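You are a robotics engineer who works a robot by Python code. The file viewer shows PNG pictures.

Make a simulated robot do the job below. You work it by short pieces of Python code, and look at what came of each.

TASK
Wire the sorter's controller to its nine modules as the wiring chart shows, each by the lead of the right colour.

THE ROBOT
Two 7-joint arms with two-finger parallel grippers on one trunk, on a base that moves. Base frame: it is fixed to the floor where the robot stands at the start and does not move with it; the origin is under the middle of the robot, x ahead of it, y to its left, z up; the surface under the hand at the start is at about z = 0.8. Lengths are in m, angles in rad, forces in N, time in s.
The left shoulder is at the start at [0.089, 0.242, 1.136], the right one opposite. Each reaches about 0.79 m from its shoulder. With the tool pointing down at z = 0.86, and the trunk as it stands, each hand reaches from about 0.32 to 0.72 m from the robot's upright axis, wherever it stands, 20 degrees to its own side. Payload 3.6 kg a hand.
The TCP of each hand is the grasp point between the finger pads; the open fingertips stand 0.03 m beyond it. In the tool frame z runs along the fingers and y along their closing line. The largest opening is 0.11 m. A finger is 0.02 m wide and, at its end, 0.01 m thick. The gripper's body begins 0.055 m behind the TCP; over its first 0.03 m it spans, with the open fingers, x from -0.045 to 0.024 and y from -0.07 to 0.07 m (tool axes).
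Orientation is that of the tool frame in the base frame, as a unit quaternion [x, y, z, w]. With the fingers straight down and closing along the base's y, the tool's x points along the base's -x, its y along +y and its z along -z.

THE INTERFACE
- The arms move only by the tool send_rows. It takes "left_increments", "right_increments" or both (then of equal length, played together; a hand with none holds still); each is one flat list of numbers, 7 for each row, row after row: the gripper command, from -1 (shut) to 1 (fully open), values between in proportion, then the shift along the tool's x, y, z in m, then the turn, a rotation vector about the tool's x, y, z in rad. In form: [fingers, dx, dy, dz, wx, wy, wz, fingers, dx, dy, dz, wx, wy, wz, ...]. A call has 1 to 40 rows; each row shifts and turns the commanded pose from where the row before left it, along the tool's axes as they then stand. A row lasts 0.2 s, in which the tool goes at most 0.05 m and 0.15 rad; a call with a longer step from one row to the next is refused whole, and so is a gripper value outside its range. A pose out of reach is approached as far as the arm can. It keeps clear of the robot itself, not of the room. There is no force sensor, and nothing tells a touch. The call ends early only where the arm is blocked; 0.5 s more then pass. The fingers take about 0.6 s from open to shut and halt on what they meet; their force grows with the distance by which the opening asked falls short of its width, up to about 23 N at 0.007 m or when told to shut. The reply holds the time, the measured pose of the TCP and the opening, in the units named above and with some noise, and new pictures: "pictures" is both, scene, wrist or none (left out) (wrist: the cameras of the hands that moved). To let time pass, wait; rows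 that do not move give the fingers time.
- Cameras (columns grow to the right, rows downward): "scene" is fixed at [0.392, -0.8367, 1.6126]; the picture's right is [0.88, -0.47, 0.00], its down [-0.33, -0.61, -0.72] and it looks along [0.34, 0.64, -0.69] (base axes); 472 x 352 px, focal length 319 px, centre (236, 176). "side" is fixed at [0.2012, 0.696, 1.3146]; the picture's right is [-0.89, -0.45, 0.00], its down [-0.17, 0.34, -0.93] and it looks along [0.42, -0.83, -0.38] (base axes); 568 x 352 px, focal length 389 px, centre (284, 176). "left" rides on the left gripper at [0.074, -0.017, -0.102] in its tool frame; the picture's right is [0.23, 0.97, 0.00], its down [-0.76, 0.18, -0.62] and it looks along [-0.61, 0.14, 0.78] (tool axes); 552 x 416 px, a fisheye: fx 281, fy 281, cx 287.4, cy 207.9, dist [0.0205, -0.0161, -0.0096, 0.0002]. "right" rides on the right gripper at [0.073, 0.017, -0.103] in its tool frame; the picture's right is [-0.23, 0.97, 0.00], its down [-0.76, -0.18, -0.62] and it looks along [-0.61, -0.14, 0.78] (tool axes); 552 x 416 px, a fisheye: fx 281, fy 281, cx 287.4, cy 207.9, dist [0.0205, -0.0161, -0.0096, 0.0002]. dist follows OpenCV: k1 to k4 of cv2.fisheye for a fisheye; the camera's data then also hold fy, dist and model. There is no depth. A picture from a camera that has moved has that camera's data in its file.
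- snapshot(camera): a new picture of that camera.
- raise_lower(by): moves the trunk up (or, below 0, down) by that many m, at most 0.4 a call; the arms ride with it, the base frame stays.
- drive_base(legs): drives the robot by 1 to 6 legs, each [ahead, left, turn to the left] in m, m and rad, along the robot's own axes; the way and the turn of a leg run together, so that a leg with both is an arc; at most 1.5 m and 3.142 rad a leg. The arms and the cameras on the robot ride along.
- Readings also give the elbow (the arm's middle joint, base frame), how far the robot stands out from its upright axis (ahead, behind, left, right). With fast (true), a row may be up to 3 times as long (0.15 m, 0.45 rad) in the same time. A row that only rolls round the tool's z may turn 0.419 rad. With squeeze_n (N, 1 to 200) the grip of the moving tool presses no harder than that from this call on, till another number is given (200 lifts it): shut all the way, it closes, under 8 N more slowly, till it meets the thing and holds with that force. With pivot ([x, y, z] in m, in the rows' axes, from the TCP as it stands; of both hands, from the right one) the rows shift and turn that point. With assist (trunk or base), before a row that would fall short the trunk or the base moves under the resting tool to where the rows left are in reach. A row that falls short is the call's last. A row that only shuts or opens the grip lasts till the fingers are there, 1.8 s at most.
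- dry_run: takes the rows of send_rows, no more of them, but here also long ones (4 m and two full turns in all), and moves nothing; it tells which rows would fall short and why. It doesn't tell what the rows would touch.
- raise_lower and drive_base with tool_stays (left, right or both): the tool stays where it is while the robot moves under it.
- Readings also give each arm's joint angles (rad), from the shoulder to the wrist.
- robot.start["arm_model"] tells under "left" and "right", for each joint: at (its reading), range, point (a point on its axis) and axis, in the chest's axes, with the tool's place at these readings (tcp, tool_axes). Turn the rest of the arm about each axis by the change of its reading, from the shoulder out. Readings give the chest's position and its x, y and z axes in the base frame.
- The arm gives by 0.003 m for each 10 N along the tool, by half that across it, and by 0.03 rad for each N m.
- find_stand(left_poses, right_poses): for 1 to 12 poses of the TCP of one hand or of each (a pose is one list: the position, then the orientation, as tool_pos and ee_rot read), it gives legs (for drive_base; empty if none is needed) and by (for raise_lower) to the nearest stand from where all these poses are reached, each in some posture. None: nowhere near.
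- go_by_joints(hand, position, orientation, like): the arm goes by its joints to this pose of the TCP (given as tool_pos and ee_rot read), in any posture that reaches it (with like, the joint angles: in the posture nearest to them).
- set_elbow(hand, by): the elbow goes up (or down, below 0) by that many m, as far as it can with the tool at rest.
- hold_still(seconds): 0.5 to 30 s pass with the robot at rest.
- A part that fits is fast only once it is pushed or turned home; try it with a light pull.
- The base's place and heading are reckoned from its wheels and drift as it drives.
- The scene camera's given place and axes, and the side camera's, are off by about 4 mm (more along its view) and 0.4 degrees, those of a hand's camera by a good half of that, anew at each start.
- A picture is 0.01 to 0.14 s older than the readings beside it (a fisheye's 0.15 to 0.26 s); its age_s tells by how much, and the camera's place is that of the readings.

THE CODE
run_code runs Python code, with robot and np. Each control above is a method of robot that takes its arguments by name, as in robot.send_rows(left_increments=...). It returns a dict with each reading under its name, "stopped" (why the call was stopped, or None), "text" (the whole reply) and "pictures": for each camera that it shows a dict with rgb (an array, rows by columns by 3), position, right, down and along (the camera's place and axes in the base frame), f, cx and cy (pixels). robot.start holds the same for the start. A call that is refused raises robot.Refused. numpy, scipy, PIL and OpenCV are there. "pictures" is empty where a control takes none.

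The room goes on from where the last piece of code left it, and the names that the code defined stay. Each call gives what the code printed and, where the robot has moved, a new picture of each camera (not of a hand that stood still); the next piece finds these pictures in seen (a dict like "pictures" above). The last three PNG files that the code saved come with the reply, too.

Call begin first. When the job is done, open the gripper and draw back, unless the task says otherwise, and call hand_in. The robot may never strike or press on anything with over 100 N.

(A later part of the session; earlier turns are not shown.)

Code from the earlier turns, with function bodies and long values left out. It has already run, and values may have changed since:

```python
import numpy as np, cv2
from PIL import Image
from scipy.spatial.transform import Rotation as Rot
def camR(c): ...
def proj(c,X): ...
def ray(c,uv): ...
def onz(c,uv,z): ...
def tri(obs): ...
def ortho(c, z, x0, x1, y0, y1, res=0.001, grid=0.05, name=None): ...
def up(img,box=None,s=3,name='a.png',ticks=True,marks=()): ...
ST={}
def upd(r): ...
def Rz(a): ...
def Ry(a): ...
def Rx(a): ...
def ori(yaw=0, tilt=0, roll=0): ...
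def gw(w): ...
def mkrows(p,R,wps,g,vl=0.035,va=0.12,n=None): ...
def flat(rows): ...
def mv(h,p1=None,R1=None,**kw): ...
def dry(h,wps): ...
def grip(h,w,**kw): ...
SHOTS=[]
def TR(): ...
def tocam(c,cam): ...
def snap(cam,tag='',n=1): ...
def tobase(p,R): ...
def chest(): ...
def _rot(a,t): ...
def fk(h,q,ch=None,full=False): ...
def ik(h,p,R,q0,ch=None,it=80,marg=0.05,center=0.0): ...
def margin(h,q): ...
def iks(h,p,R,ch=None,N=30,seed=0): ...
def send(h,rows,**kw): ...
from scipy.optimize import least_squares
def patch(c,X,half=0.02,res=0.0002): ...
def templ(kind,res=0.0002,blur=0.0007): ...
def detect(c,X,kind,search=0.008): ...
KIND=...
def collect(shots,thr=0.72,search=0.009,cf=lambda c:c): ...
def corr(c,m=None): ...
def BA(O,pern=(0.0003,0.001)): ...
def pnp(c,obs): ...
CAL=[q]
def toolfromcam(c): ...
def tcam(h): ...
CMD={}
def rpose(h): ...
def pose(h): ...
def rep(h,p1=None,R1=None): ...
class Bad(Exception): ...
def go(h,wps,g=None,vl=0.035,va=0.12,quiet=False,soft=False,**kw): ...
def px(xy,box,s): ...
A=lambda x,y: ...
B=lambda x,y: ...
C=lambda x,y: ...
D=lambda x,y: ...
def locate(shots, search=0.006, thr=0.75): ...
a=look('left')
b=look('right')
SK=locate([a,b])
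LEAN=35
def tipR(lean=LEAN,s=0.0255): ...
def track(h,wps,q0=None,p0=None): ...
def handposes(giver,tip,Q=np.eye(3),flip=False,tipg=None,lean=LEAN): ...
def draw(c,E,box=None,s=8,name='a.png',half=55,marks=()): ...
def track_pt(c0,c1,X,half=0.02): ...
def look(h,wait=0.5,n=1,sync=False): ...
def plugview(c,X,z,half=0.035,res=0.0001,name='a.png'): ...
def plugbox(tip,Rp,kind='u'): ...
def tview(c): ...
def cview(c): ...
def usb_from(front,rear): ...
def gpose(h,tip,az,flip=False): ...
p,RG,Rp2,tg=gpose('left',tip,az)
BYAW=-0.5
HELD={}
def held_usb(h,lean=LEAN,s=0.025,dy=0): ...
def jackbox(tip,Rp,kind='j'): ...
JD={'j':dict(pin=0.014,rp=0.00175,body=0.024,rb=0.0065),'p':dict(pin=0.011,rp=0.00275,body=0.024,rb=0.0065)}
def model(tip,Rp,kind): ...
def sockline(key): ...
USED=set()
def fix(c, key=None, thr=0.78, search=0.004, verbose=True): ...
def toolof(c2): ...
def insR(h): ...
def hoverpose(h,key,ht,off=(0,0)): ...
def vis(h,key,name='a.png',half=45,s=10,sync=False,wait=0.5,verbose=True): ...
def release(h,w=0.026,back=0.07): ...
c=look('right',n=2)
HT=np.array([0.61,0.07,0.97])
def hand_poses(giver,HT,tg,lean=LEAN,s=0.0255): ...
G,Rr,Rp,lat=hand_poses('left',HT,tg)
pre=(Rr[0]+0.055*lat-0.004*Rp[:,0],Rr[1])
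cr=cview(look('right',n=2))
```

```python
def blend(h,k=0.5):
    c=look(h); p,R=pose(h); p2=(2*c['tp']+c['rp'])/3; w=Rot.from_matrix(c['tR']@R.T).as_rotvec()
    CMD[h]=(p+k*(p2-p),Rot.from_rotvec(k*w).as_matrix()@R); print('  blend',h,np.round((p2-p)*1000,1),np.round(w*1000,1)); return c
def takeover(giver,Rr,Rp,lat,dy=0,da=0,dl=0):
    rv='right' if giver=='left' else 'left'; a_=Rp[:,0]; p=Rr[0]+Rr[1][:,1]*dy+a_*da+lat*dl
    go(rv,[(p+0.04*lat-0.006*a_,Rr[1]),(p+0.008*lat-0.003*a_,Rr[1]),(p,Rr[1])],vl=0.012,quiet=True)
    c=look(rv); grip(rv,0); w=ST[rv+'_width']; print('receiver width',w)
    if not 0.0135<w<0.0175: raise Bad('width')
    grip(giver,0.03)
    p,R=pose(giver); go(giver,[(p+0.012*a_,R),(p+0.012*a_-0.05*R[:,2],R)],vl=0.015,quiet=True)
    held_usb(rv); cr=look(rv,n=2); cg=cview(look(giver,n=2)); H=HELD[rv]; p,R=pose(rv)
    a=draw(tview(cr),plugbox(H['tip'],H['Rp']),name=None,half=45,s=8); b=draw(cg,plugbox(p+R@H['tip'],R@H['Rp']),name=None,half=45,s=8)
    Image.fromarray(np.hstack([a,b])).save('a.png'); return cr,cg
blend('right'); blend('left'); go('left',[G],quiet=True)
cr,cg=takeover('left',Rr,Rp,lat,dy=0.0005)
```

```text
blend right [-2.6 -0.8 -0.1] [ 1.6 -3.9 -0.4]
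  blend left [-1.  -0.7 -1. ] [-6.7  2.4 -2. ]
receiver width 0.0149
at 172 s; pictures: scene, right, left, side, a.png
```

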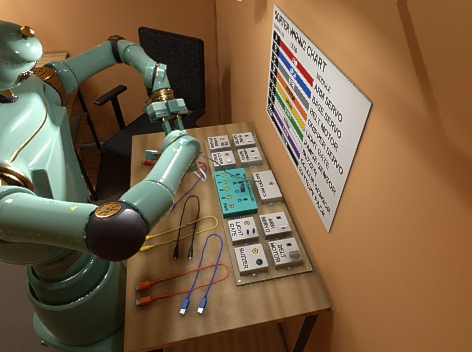

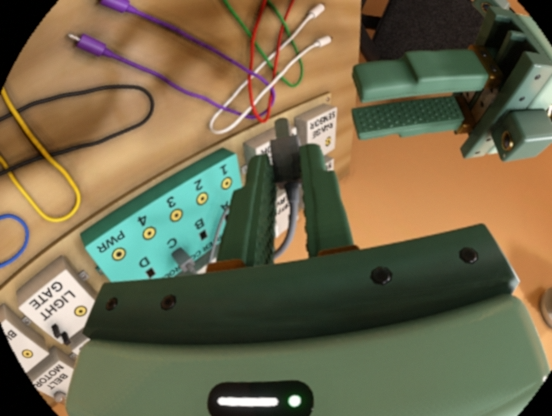

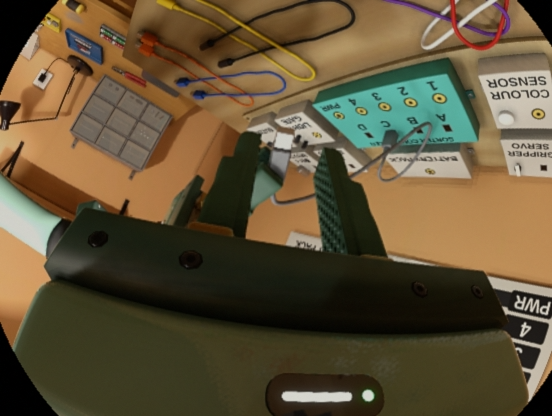

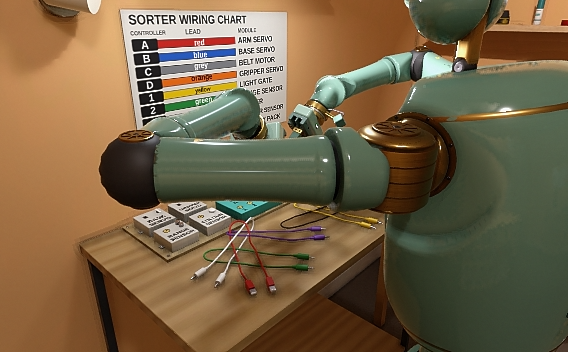

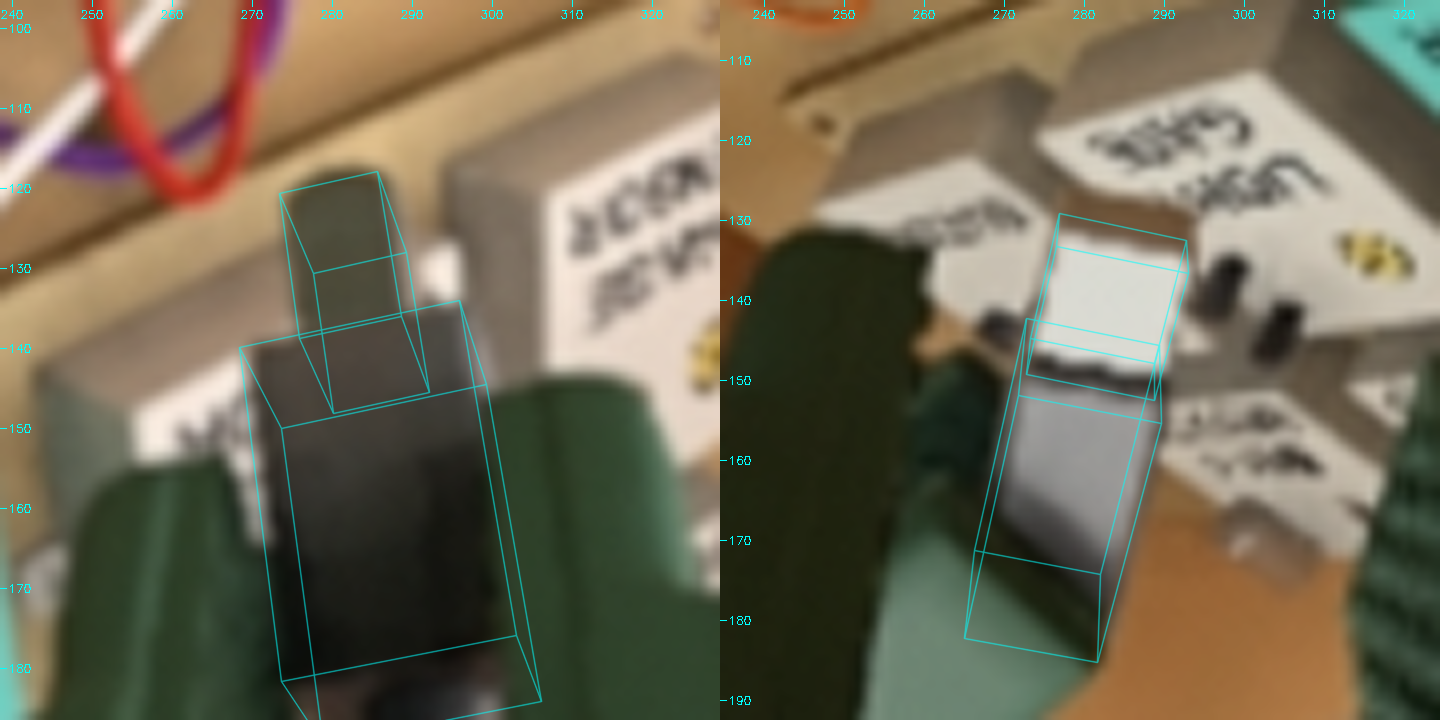

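```python
lib10=r'''
def fix(c,key=None,thr=0.78,search=0.004,verbose=True,prior=None):
    c0=cview(c)
    if prior is not None: c0=dict(c0); c0['position']=c0['position']+prior
    ob=[]
    for k,X in SK.items():
        if k in USED: continue
        if np.linalg.norm(X-c0['position'])>0.36: continue
        uv,s,Xn=detect(c0,X,KIND[k],search)
        if s>thr: ob.append((k,uv,s))
    if not ob:
        print('  no sockets seen'); return c0,[]
    for it in range(3):
        X=np.array([SK[k] for k,_,_ in ob]); U=np.array([u for _,u,_ in ob]); c1=dict(c0); c1['corr']=False
        def f(m): return np.r_[(proj(corr(c1,m),X)-U).ravel()/0.2,m[:3]/0.002,m[3:]/0.004]
        s=least_squares(f,np.zeros(6),x_scale=0.001,loss='soft_l1'); c2=corr(c1,s.x)
        r=proj(c2,X)-U; e=np.linalg.norm(r,axis=1)
        if e.max()>0.8 and len(ob)>2: ob.pop(int(e.argmax()))
        else: break
    if verbose: print('  pnp',' '.join(k for k,_,_ in ob),'rms %.2f'%np.sqrt((r**2).mean()),'rot',np.round(s.x[3:]*1000,0),end=' |')
    return c2,ob
def vis(h,key,name='a.png',half=45,s=10,sync=False,wait=0.5,verbose=True):
    c=look(h,wait=wait,n=2); H=HELD[h]; pc,Rc=pose(h)
    dz=c['tp'][2]-pc[2]
    c2,ob=fix(c,key,verbose=verbose,prior=np.array([0,0,dz if abs(dz)>0.0015 else 0])); p,R=toolof(c2)
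    tip=p+R@H['tip']; d=tip-SK[key]
    print(' tip',np.round(d*1000,1),'cmd',np.round((pc+Rc@H['tip']-SK[key])*1000,1),'read',np.round((c['tp']+c['tR']@H['tip']-SK[key])*1000,1),'w',ST[h+'_width'])
    if name:
        m=(proj(c2,SK[key])+proj(c2,tip-0.012*(R@H['Rp'])[:,0]))/2; box=(int(m[0]-half),int(max(0,m[1]-half)),int(m[0]+half),int(m[1]+half))
        im=draw(c2,model(tip,R@H['Rp'],H['kind'])+sockline(key),box,s,None)
        raw=up(c2,box,s,None)
        Image.fromarray(cv2.resize(np.hstack([im,raw]),None,fx=0.8,fy=0.8,interpolation=cv2.INTER_AREA)).save(name)
    if sync and len(ob)>=1:
        w=Rot.from_matrix(R@Rc.T).as_rotvec(); Rn=Rot.from_rotvec(0.5*w).as_matrix()@Rc
        CMD[h]=(tip-Rn@H['tip'],Rn)
    return d,c2
def pose(h):
    if CMD.get(h) is not None:
        p,R=rpose(h)
        if np.linalg.norm(p-CMD[h][0])<0.012 and np.linalg.norm(Rot.from_matrix(R@CMD[h][1].T).as_rotvec())<0.06: return CMD[h][0].copy(),CMD[h][1].copy()
    return rpose(h)
def enter(h,key,off=(0,0),name='b.png'):
    go(h,[hoverpose(h,key,0.004,off)],vl=0.01,quiet=True); vis(h,key,None,sync=True)
    go(h,[hoverpose(h,key,0.002,off)],vl=0.003,quiet=True)
    go(h,[hoverpose(h,key,-0.005,off)],vl=0.001,quiet=True)
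    d,c2=vis(h,key,name,half=32,s=13); return d
def push(h,key,L,off=(0,0),name='c.png',extra=0.006):
    zs=[-0.009,-L-0.001,-L-0.004,-L-extra]
    for z in zs:
        go(h,[hoverpose(h,key,z,off)],vl=0.0012,quiet=True)
        d,c2=vis(h,key,None)
        if d[2]-z>0.007 and d[2]>-L+0.0015:
            print('STUCK'); go(h,[hoverpose(h,key,d[2],off)],vl=0.002,quiet=True); vis(h,key,name); return False
    dd=d[2]
    go(h,[hoverpose(h,key,dd+0.002,off)],vl=0.002,quiet=True); d,c2=vis(h,key,name,half=40,s=10)
    go(h,[hoverpose(h,key,dd+0.0004,off)],vl=0.002,quiet=True)
    print('pushed to %.1f, under a light pull %.1f'%(dd*1000,d[2]*1000)); return d[2]<-L+0.001
'''
open('lib10.py','w').write(lib10); exec(lib10)
go('left',[([0.55,0.30,1.02],ori(-30,20))])
hp=hoverpose('right','belt',0.025)
wp=[([0.70,-0.06,1.0],hp[1]),(hp[0]+[-0.03,0,0.04],hp[1]),hp]
print(dry('right',wp)); go('right',wp,vl=0.025,va=0.08)
d,c2=vis('right','belt',half=60,s=8,sync=True)
```

```text
left p=[0.5504 0.3005 1.0218] w=0.0301 q=[ 2.09  1.29 -1.69  2.37  2.06 -1.61  1.04] err mm=[0.4 0.5 1.8] deg=[-0.  -0.4 -0.4]
every row is in reach
right p=[ 0.8473 -0.2236  0.9126] w=0.0149 q=[ 1.96  0.55 -2.18  1.25 -1.94  0.8  -2.45] err mm=[-2.2 -0.9 -0.4] deg=[ 0.2 -0.1 -0. ]
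  pnp arm belt rms 0.02 rot [ 0. -1.  2.] | tip [-0.3 -0.4 25.1] cmd [ 0.  0. 25.] read [-1.8 -0.2 23.6] w 0.0149
at 179 s; pictures: scene, right, left, side, a.png
```

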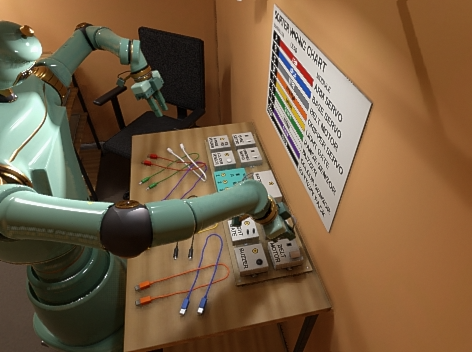

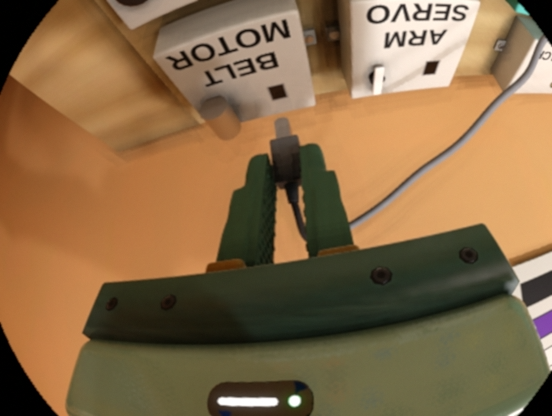

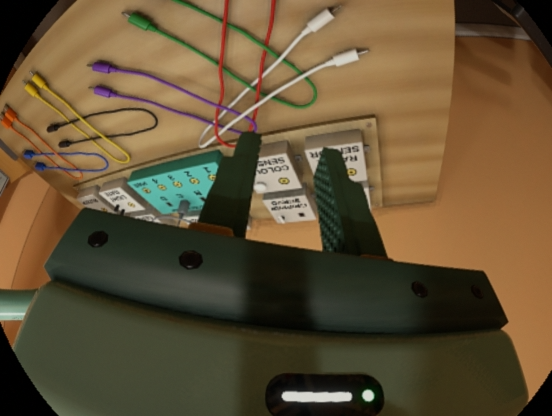

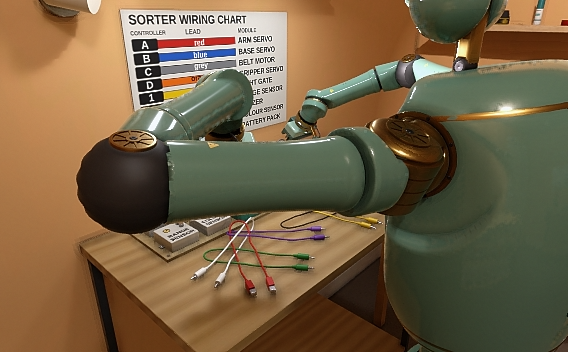

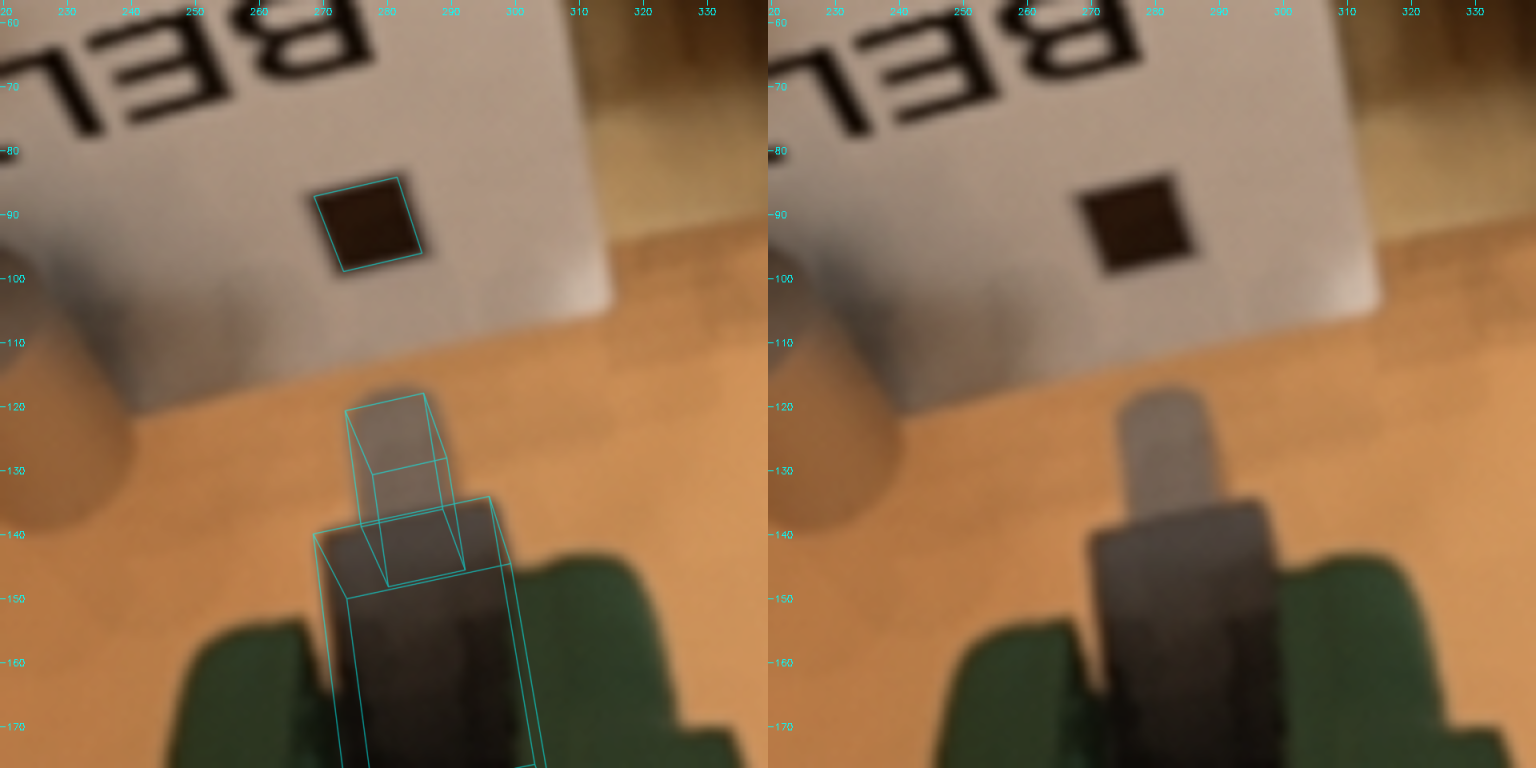

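```python
def freecam(c):
    c0=corr(c); ob=[]
    for k,X in SK.items():
        uv,s,Xn=detect(c0,X,KIND[k],0.005)
        if s>0.8: ob.append((k,uv))
    if len(ob)<7: return None
    X=np.array([SK[k] for k,_ in ob]); U=np.array([u for _,u in ob]); c1=dict(c0); c1['corr']=False
    s=least_squares(lambda m:np.r_[(proj(corr(c1,m),X)-U).ravel()/0.15,m[:3]/0.003,m[3:]/0.005],np.zeros(6),x_scale=0.001,loss='soft_l1')
    return corr(c1,s.x)
ZB=0.8385; RES=0.0004
xs=np.arange(0.92,0.69,-RES); ys=np.arange(0.345,-0.295,-RES); Yg,Xg=np.meshgrid(ys,xs); Wg=np.stack([Xg,Yg,np.full_like(Xg,ZB)],-1)
FM={'left':np.array([[0,240],[50,195],[120,135],[160,110],[190,110],[190,160],[155,210],[400,245],[370,190],[388,155],[415,155],[480,250],[552,290],[552,416],[0,416]]),
    'right':np.array([[0,300],[90,265],[170,165],[195,165],[206,200],[180,262],[425,228],[385,170],[385,120],[415,120],[500,205],[552,230],[552,416],[0,416]])}
stack=[];wts=[]
for c in CAL+SHOTS[1:9]+[a,b]:
    if not isinstance(c,dict): continue
    c2=freecam(c)
    if c2 is None: continue
    uv=proj(c2,Wg).astype(np.float32); m=np.zeros((416,552),np.uint8); cv2.circle(m,(287,208),292,1,-1); cv2.fillPoly(m,[FM[c['cam']]],0); m[:4]=0
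    g=c2['rgb'].astype(np.float32)@np.array([.3,.6,.1],np.float32)
    im=cv2.remap(g,uv[...,0],uv[...,1],cv2.INTER_CUBIC); mm=cv2.remap(m,uv[...,0],uv[...,1],cv2.INTER_NEAREST)
    im=im/(cv2.GaussianBlur(cv2.dilate(im,np.ones((15,15))),(0,0),6)+1)
    dv=c2['position']-Wg; dist=np.linalg.norm(dv,axis=-1); w=mm*((dv[...,2]/dist)/dist*0.2)**6
    stack.append(im); wts.append(w)
stack=np.array(stack); wts=np.array(wts); MOS=((stack*wts).sum(0)/(wts.sum(0)+1e-12)).astype(np.float32); print(len(stack),MOS.shape)
vis_=cv2.cvtColor((np.clip(MOS,0,1)*255).astype(np.uint8),cv2.COLOR_GRAY2RGB)
LM={}
def addlm(k,u,v,hu=0.010,hv=0.011):
    r=int(round((0.92-u)/RES)); q_=int(round((0.345-v)/RES)); a_,b_=int(hu/RES),int(hv/RES)
    LM[k]=(np.array([0.92-r*RES,0.345-q_*RES,ZB]),MOS[r-a_:r+a_+1,q_-b_:q_+b_+1].copy()); cv2.rectangle(vis_,(q_-b_,r-a_),(q_+b_,r+a_),(255,0,0),1)
for k in('1','2','3','4','PWR'): addlm('t'+k,SK[k][0]-0.0195,SK[k][1],0.009,0.016 if k=='PWR' else 0.010)
for k in'ABCD': addlm('t'+k,SK[k][0]-0.0195,SK[k][1],0.010,0.010)
for i,v in enumerate((0.08,0.053,0.027,0.0,-0.026)): addlm('sc%d'%i,0.808+0.008*(v-0.027),v,0.006,0.014)
for k in('range','colour','light','buzzer','base','gripper','arm','belt'):
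    for i,dv in enumerate((0.001,-0.033)): addlm('t%s%d'%(k,i),SK[k][0]-0.038,SK[k][1]+dv,0.0175,0.016)
for i,dv in enumerate((0.04,0.013,-0.013,-0.04)): addlm('tbat%d'%i,SK['battery'][0]-0.036,SK['battery'][1]+dv,0.009,0.014)
Image.fromarray(vis_).save('a.png')
```

```text
25 (576, 1600)
at 179 s; pictures: a.png
```

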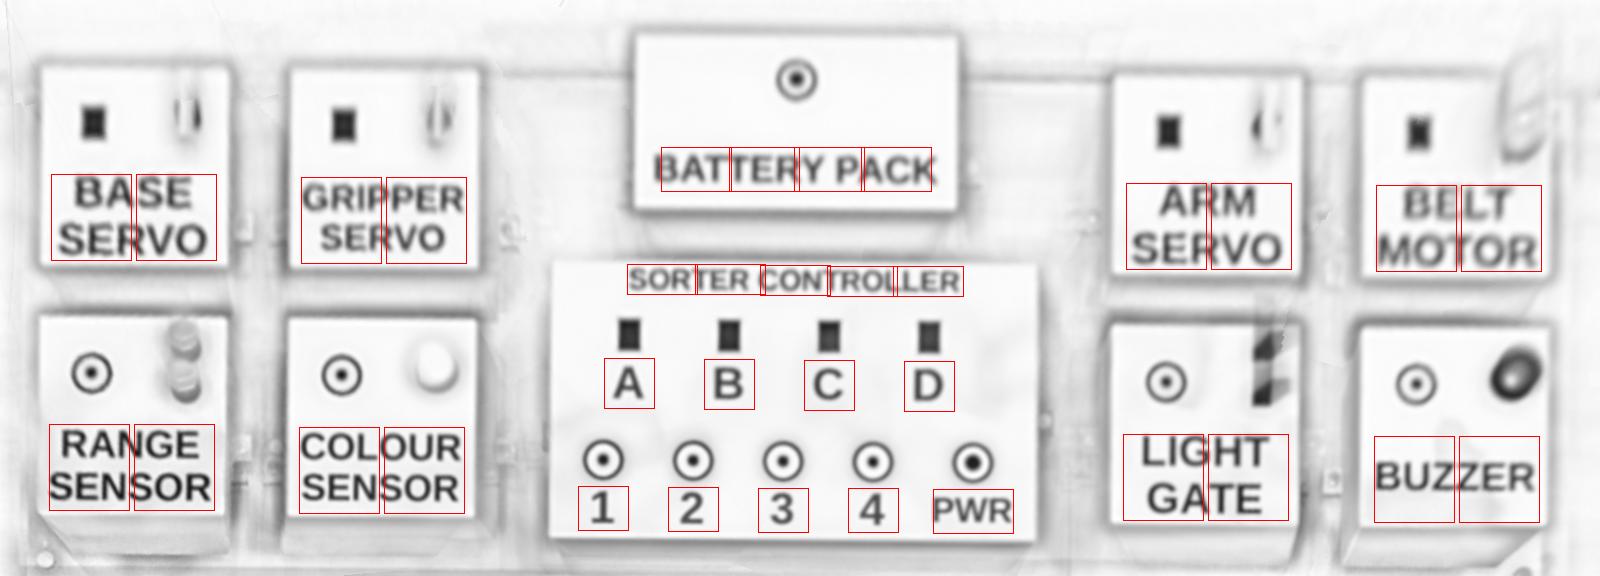

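```python
lib11=r'''
def detectlm(c,k,search=0.004):
    X,T=LM[k]; uv=proj(c,X)
    if not(12<uv[0]<540 and 12<uv[1]<270): return None,0
    ns=int(search/RES); a_=T.shape[0]//2+ns; b_=T.shape[1]//2+ns
    Y,Xx=np.meshgrid(-np.arange(-b_,b_+1)*RES,-np.arange(-a_,a_+1)*RES); W=np.stack([X[0]+Xx,X[1]+Y,np.full_like(Xx,X[2])],-1)
    u=proj(c,W).astype(np.float32); g=c['rgb'].astype(np.float32)@np.array([.3,.6,.1],np.float32)
    im=cv2.remap(g,u[...,0],u[...,1],cv2.INTER_CUBIC); im=im/(cv2.GaussianBlur(cv2.dilate(im,np.ones((15,15))),(0,0),6)+1)
    m=cv2.matchTemplate(im.astype(np.float32),T,cv2.TM_CCOEFF_NORMED); _,s,_,l=cv2.minMaxLoc(m)
    if min(l)==0 or max(l)==2*ns: return None,0
    sub=lambda a,b,c_:0.5*(a-c_)/(a-2*b+c_-1e-9)
    dx=l[0]+sub(m[l[1],l[0]-1],s,m[l[1],l[0]+1])-ns; dy=l[1]+sub(m[l[1]-1,l[0]],s,m[l[1]+1,l[0]])-ns
    return proj(c,X-np.array([dy,dx,0])*RES),s
def fix(c,key=None,thr=0.78,search=0.004,verbose=True,prior=None,c0=None):
    c0=c0 or cview(c)
    if prior is not None: c0=dict(c0); c0['position']=c0['position']+prior
    ob=[]
    for k,X in SK.items():
        if k in USED or np.linalg.norm(X-c0['position'])>0.33: continue
        uv,s,Xn=detect(c0,X,KIND[k],search)
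        if s>thr: ob.append((k,uv,X))
    for k,(X,T) in LM.items():
        if np.linalg.norm(X-c0['position'])>0.28: continue
        uv,s=detectlm(c0,k,search)
        if s>0.8: ob.append((k,uv,X))
    if not ob:
        print('  no landmarks seen'); return c0,[]
    for it in range(6):
        X=np.array([o[2] for o in ob]); U=np.array([o[1] for o in ob]); c1=dict(c0); c1['corr']=False
        def f(m): return np.r_[(proj(corr(c1,m),X)-U).ravel()/0.2,m[:3]/0.002,m[3:]/0.004]
        s=least_squares(f,np.zeros(6),x_scale=0.001,loss='soft_l1'); c2=corr(c1,s.x)
        r=proj(c2,X)-U; e=np.linalg.norm(r,axis=1)
        if e.max()>0.7 and len(ob)>3: ob.pop(int(e.argmax()))
        else: break
    if verbose: print('  pnp n=%d'%len(ob),'rms %.2f'%np.sqrt((r**2).mean()),'rot',np.round(s.x[3:]*1000,0),end=' |')
    return c2,ob
'''
open('lib11.py','w').write(lib11); exec(lib11)
HELD['right']['tip']=HELD['right']['tip']+np.array([0,0.0003,0])+0.0003*HELD['right']['Rp'][:,0]
vis('right','belt',None,sync=True)
d=enter('right','belt')
if d[2]<-0.0025: ok=push('right','belt',0.012); print(ok)
```

```text
pnp n=6 rms 0.15 rot [-2. -0.  0.] | tip [-0.7 -0.1 25.1] cmd [-0.3 -0.1 24.8] read [-1.9  0.  23.4] w 0.0149
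  pnp n=5 rms 0.12 rot [-1. -1.  2.] | tip [0.1 1.3 2.7] cmd [0. 0. 4.] read [-0.5  1.2  2.8] w 0.0149
  pnp n=5 rms 0.16 rot [-2.  0.  2.] | tip [ 1.  -0.1  1.6] cmd [ 0.  0. -5.] read [-0.7  0.1  2.9] w 0.0149
at 184 s; pictures: scene, right, side, b.png
```

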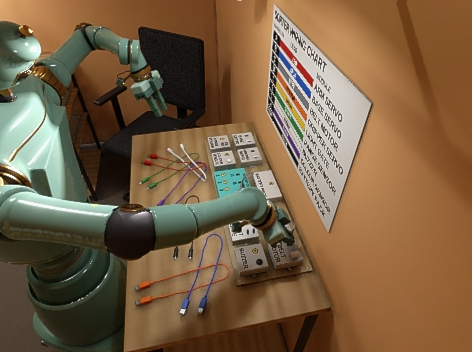

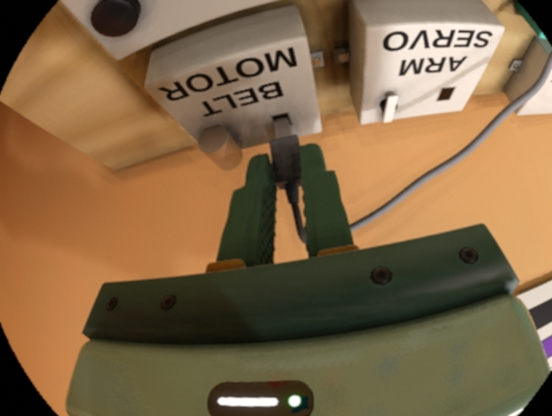

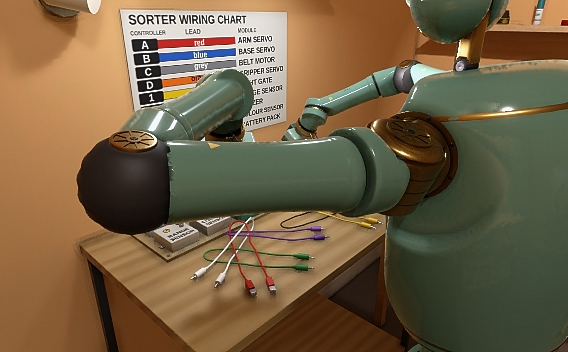

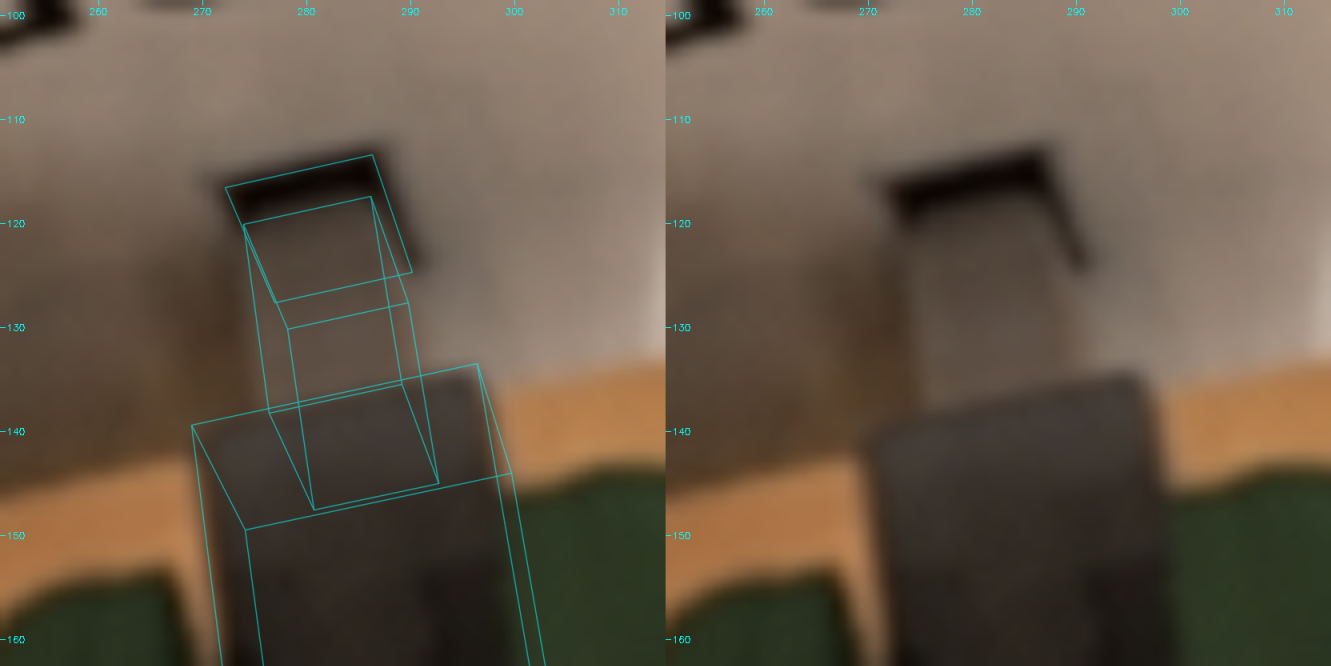

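```python
def landed(h,key,c2,zt=0.0):
    p,R=toolof(c2); H=HELD[h]; tip=p+R@H['tip']; cp=c2['position']; k=(SK[key][2]+zt-cp[2])/(tip[2]-cp[2]); t2=cp+(tip-cp)*k
    print('tip moved by',np.round((t2-tip)*1000,1),'offset from socket',np.round((t2-SK[key])*1000,1)); H['tip']=R.T@(t2-p)
d,c2=vis('right','belt',None)
p,R=pose('right'); mv('right',p+[0,0,0.011],vl=0.003,quiet=True)
landed('right','belt',c2)
def enter(h,key,off=(0,0),name='b.png'):
    go(h,[hoverpose(h,key,0.004,off)],vl=0.01,quiet=True); vis(h,key,None,sync=True)
    go(h,[hoverpose(h,key,0.003,off)],vl=0.003,quiet=True); vis(h,key,None,sync=True)
    go(h,[hoverpose(h,key,0.002,off),hoverpose(h,key,-0.0045,off)],vl=0.001,quiet=True)
    d,c2=vis(h,key,name,half=32,s=13); global C2; C2=c2; return d
d=enter('right','belt')
if d[2]<-0.002: ok=push('right','belt',0.012); print(ok)
```

```text
pnp n=5 rms 0.19 rot [-3.  0.  2.] | tip [ 0.9 -0.   1.6] cmd [ 0.  0. -5.] read [-0.7  0.2  3. ] w 0.0149
tip moved by [ 2.4 -0.3 -1.6] offset from socket [ 3.4 -0.3  0. ]
  pnp n=5 rms 0.11 rot [-0. -2.  2.] | tip [ 0.8 -0.5  4.2] cmd [0. 0. 4.] read [-0.3 -1.1  3.7] w 0.0149
  pnp n=5 rms 0.10 rot [-0. -2.  2.] | tip [-0.7  0.   3.5] cmd [0. 0. 3.] read [-1. -0.  3.] w 0.0149
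  pnp n=5 rms 0.14 rot [-2. -1.  3.] | tip [ 0.3 -0.3 -3.3] cmd [ 0.   0.  -4.5] read [-0.4  0.8 -3.5] w 0.0149
  pnp n=5 rms 0.11 rot [-2. -0.  3.] | tip [ 0.4 -0.3 -6.1] cmd [ 0.  0. -9.] read [-0.2 -0.7 -7. ] w 0.0149
  pnp n=5 rms 0.17 rot [-2. -2.  3.] | tip [ 0.5 -0.2 -7.9] cmd [  0.   0. -13.] read [ 0.2 -1.6 -7.7] w 0.0149
  pnp n=5 rms 0.12 rot [-2. -1.  3.] | tip [  0.5  -0.1 -11.5] cmd [  0.   0. -16.] read [ -0.1   0.3 -11.8] w 0.0149
  pnp n=5 rms 0.15 rot [-1. -1. -2.] | tip [  0.6  -0.2 -12.6] cmd [  0.   0. -18.] read [  0.1  -0.4 -11.6] w 0.0149
  pnp n=5 rms 0.12 rot [ 4. -1. -2.] | tip [  0.4  -0.2 -12. ] cmd [  0.    0.  -10.6] read [  0.1  -0.  -12.8] w 0.0149
pushed to -12.6, under a light pull -12.0
True
at 198 s; pictures: scene, right, side, b.png, c.png
```

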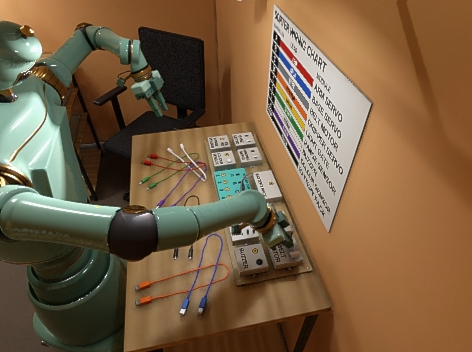

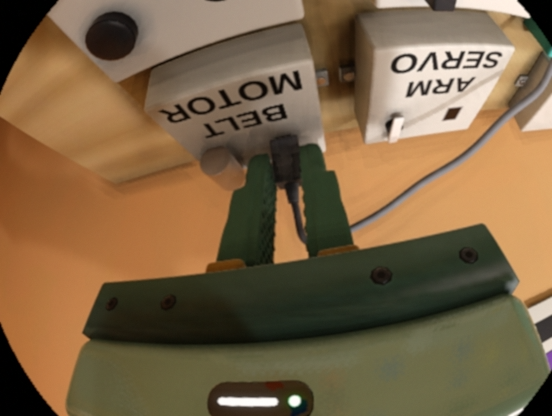

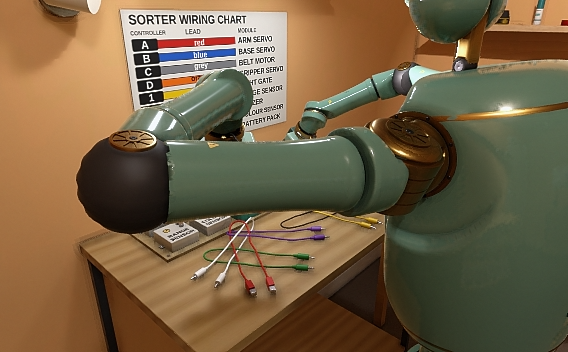

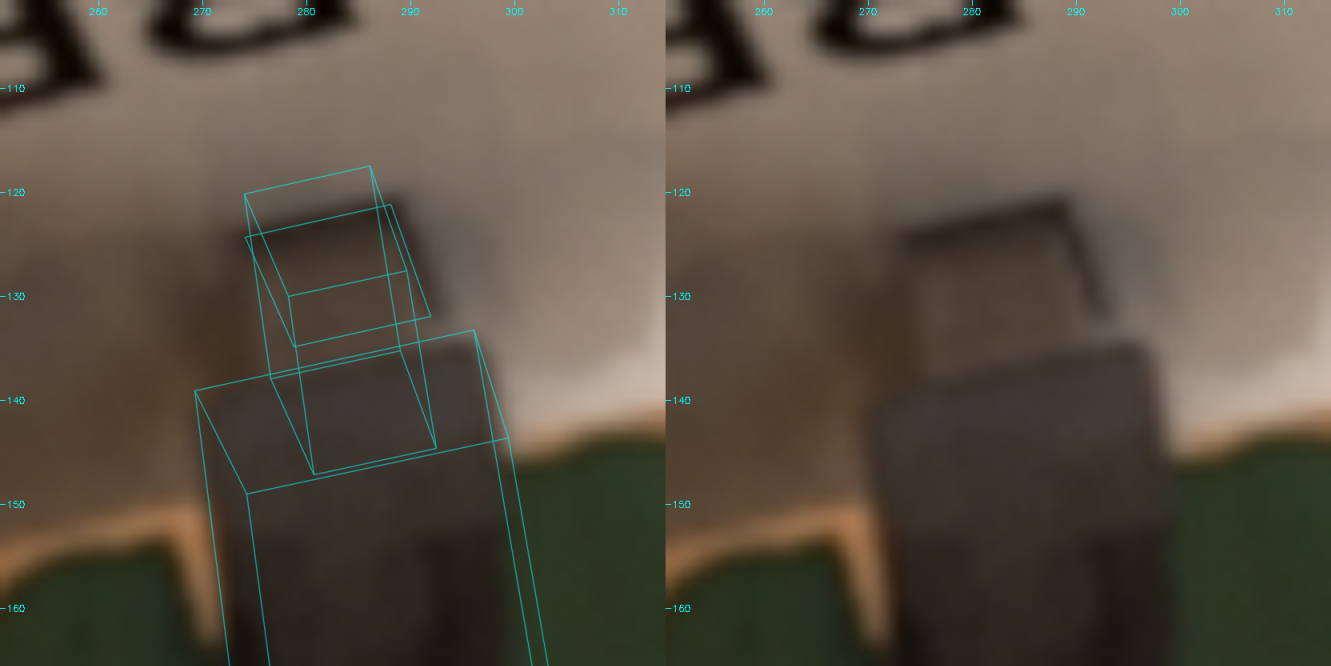

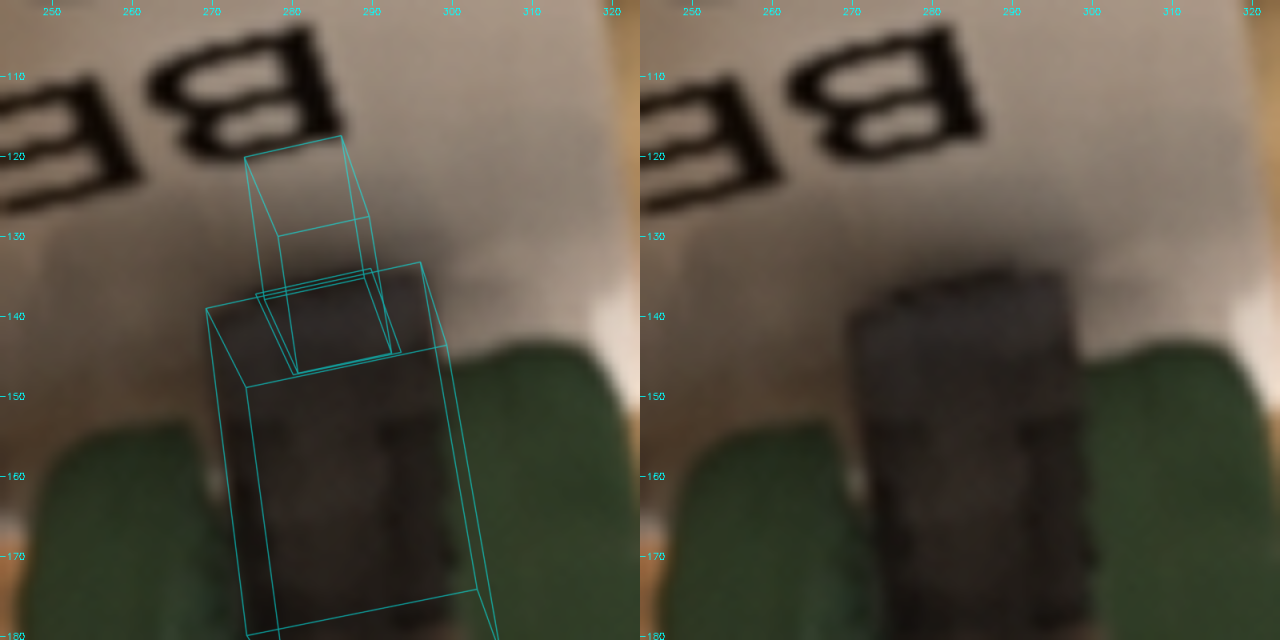

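```python
for z in(-0.018,-0.0205):
    go('right',[hoverpose('right','belt',z)],vl=0.0015,quiet=True); d,c2=vis('right','belt','a.png',half=30,s=14)
go('right',[hoverpose('right','belt',-0.0125)],vl=0.002,quiet=True); d,c2=vis('right','belt','b.png',half=30,s=14)
```

```text
pnp n=5 rms 0.14 rot [-1. -1. -1.] | tip [  0.5  -0.1 -12.4] cmd [  0.   0. -18.] read [ -0.7   0.3 -12.8] w 0.0149
  pnp n=5 rms 0.18 rot [-2. -1. -2.] | tip [  0.6  -0.1 -12.6] cmd [  0.    0.  -20.5] read [  0.1   0.7 -12.4] w 0.0149
  pnp n=5 rms 0.13 rot [ 2. -1. -3.] | tip [  0.5  -0.1 -12.3] cmd [  0.    0.  -12.5] read [  1.    0.1 -13.2] w 0.0149
at 203 s; pictures: scene, side, a.png, b.png
```

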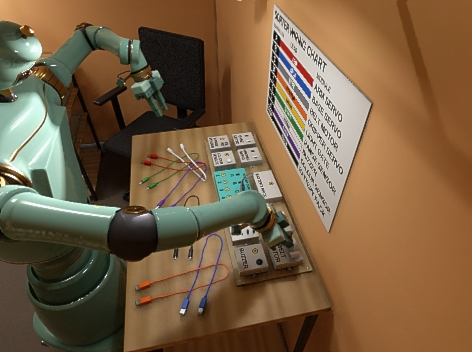

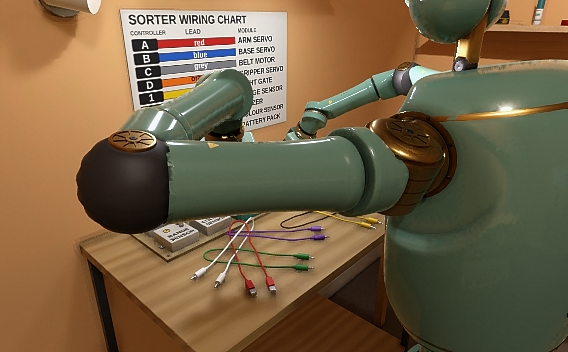

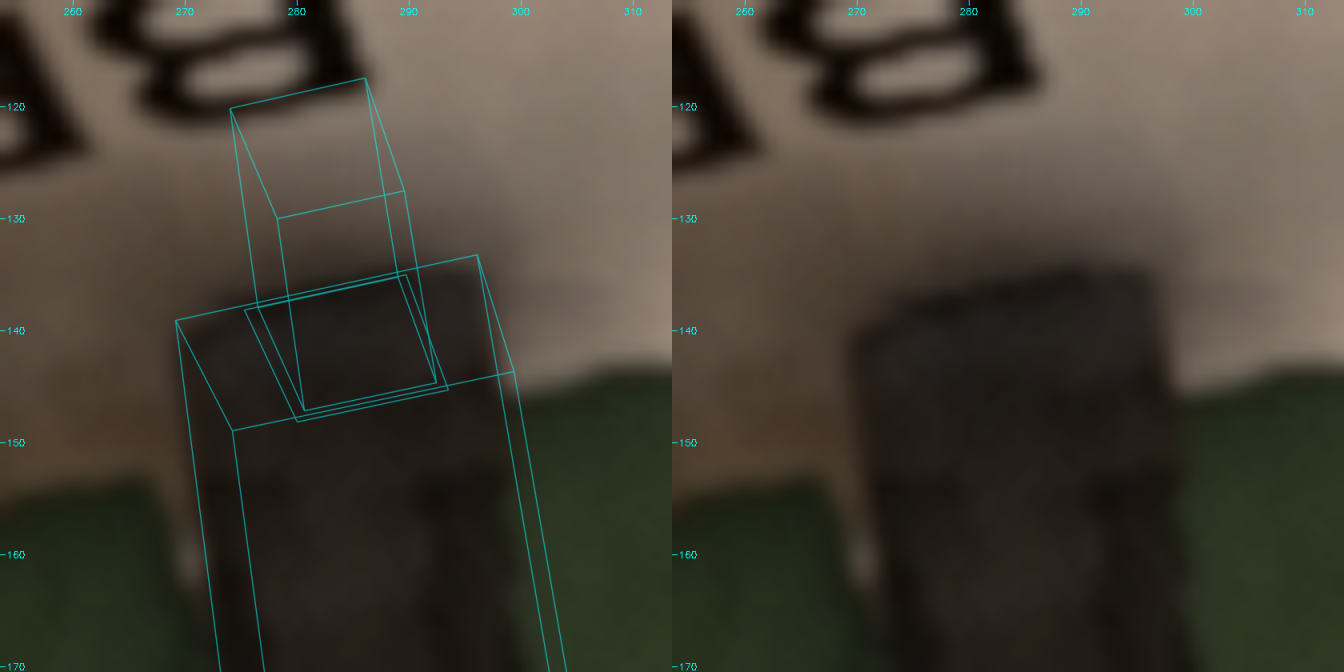

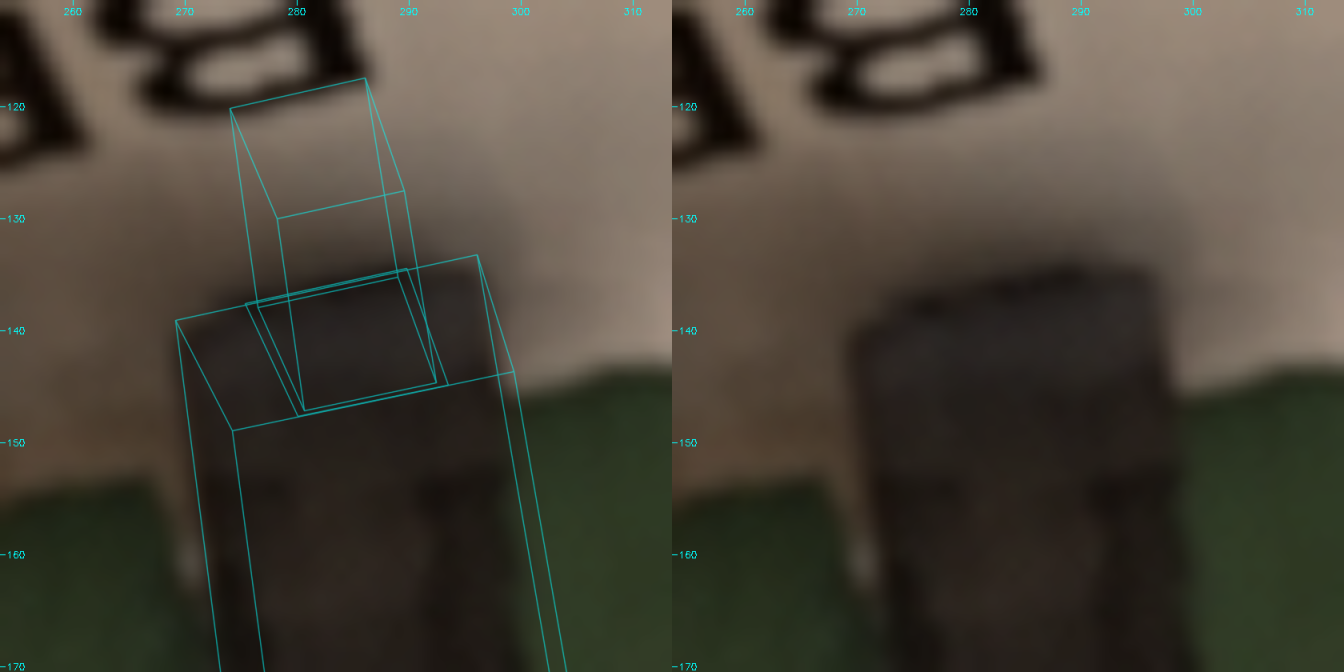

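```python
release('right',w=0.024); USED.add('belt')
def seated(c2,key,s=10,half=35,name=None):
    k=KIND[key]; L=0.012 if k=='u' else JD[k]['pin']
    Rp=Rz(BYAW)@np.array([[0,0,-1.],[1,0,0],[0,-1,0]]).T
    E=model(SK[key]-[0,0,L],Rp,k); E=[e for e in E if min(e[0][2],e[1][2])>SK[key][2]-1e-4]
    return draw(c2,E,None,s,name,half)
c=look('right',n=2); c2,ob=fix(c); A_=seated(c2,'belt')
go('right',[([0.76,-0.13,0.95],ori(-30,35))]); c=look('right',n=2); c3,ob=fix(c); B_=seated(c3,'belt')
Image.fromarray(np.hstack([A_,B_])).save('a.png')
go('right',[([0.66,-0.08,1.02],ori(0,20))]); c=look('right',n=2); up(c,(0,0,552,300),2.5,'b.png')
```

```text
pnp n=7 rms 0.07 rot [ 2.  2. -1.] |right p=[ 0.7599 -0.1299  0.9504] w=0.0239 q=[ 2.13  0.35 -2.18  1.6  -2.27  1.42 -1.7 ] err mm=[-0.1  0.1  0.4] deg=[-0.3  0.1  0.2]
  pnp n=12 rms 0.10 rot [-4.  6. -4.] |right p=[ 0.6597 -0.0824  1.0198] w=0.0239 q=[ 2.31  0.52 -2.03  1.91 -1.92  1.4  -2.21] err mm=[-0.3 -2.4 -0.2] deg=[-0.1 -0.1  0.1]
at 210 s; pictures: scene, right, side, a.png, b.png
```

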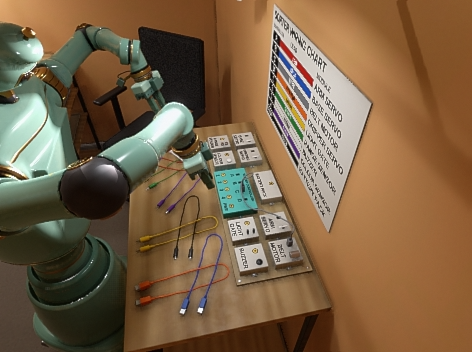

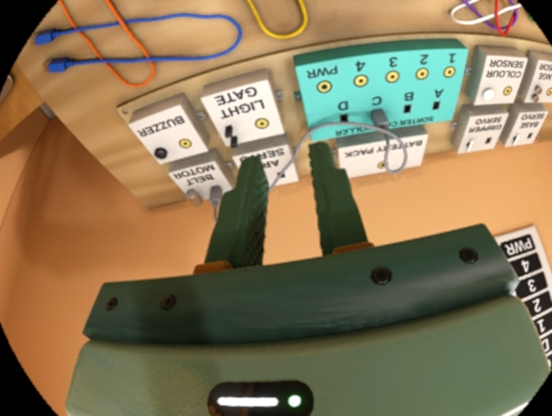

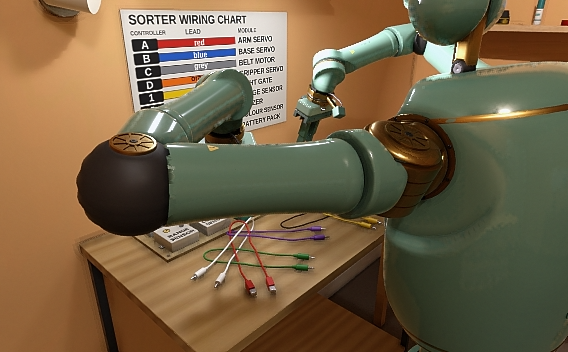

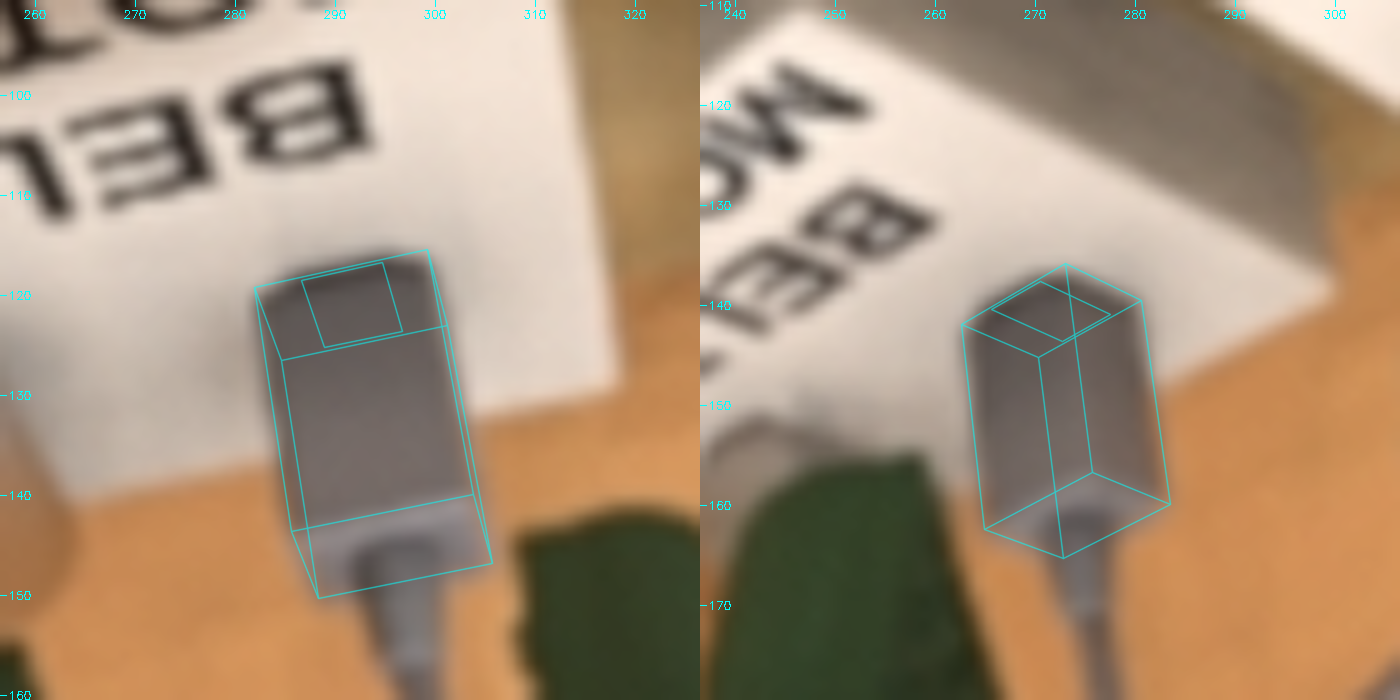

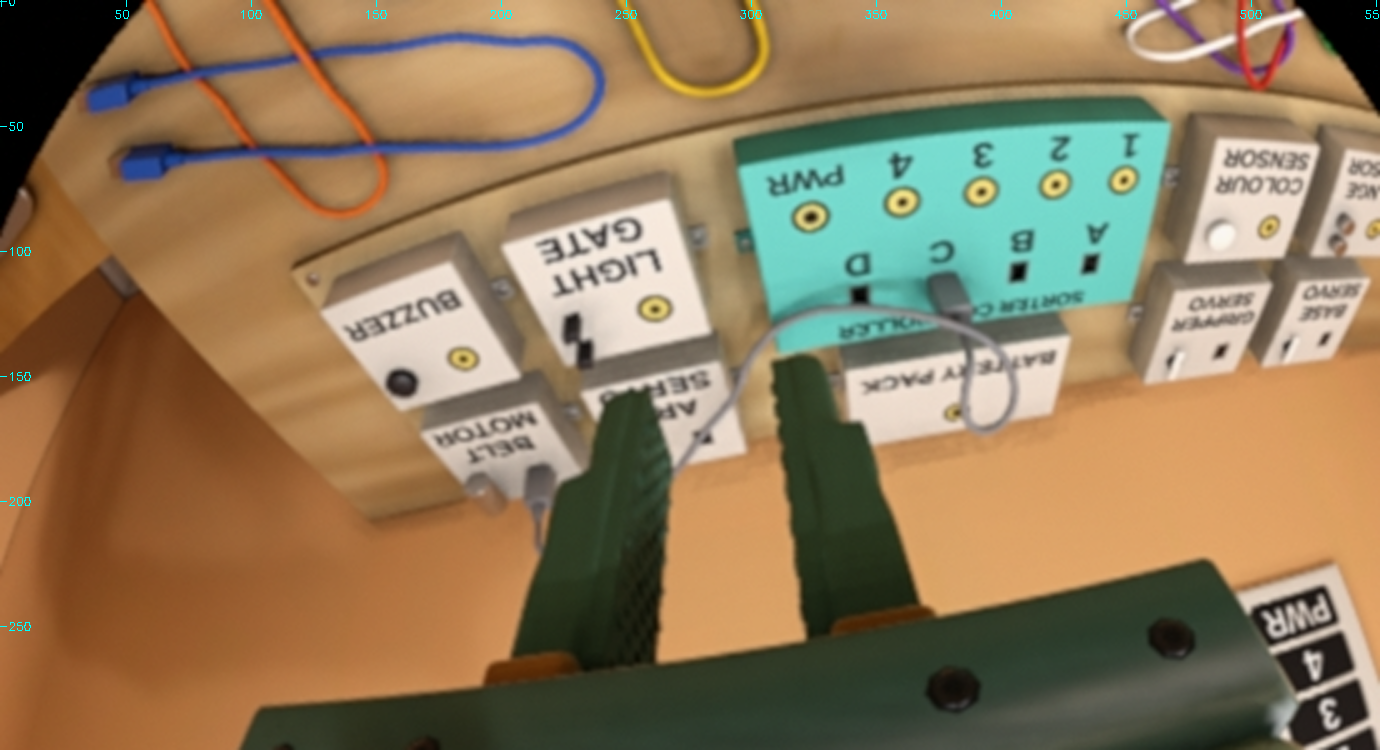

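```python
v1=cview(c)
go('right',[([0.70,-0.10,0.96],ori(50,40))]); v2=cview(look('right',n=2))
grip('right',0.11); v2=cview(look('right',n=2))
up(v2,(100,0,500,260),3.4,'a.png')
s_=look('scene',n=4); up(s_,(190,150,320,280),9,'b.png')
```

```text
right p=[ 0.6994 -0.0996  0.962 ] w=0.0239 q=[ 2.18  0.75 -2.21  1.89 -1.7   0.55 -3.01] err mm=[-0.6  0.4  2. ] deg=[-0.3  0.5 -0.9]
at 214 s; pictures: scene, right, side, a.png, b.png
```

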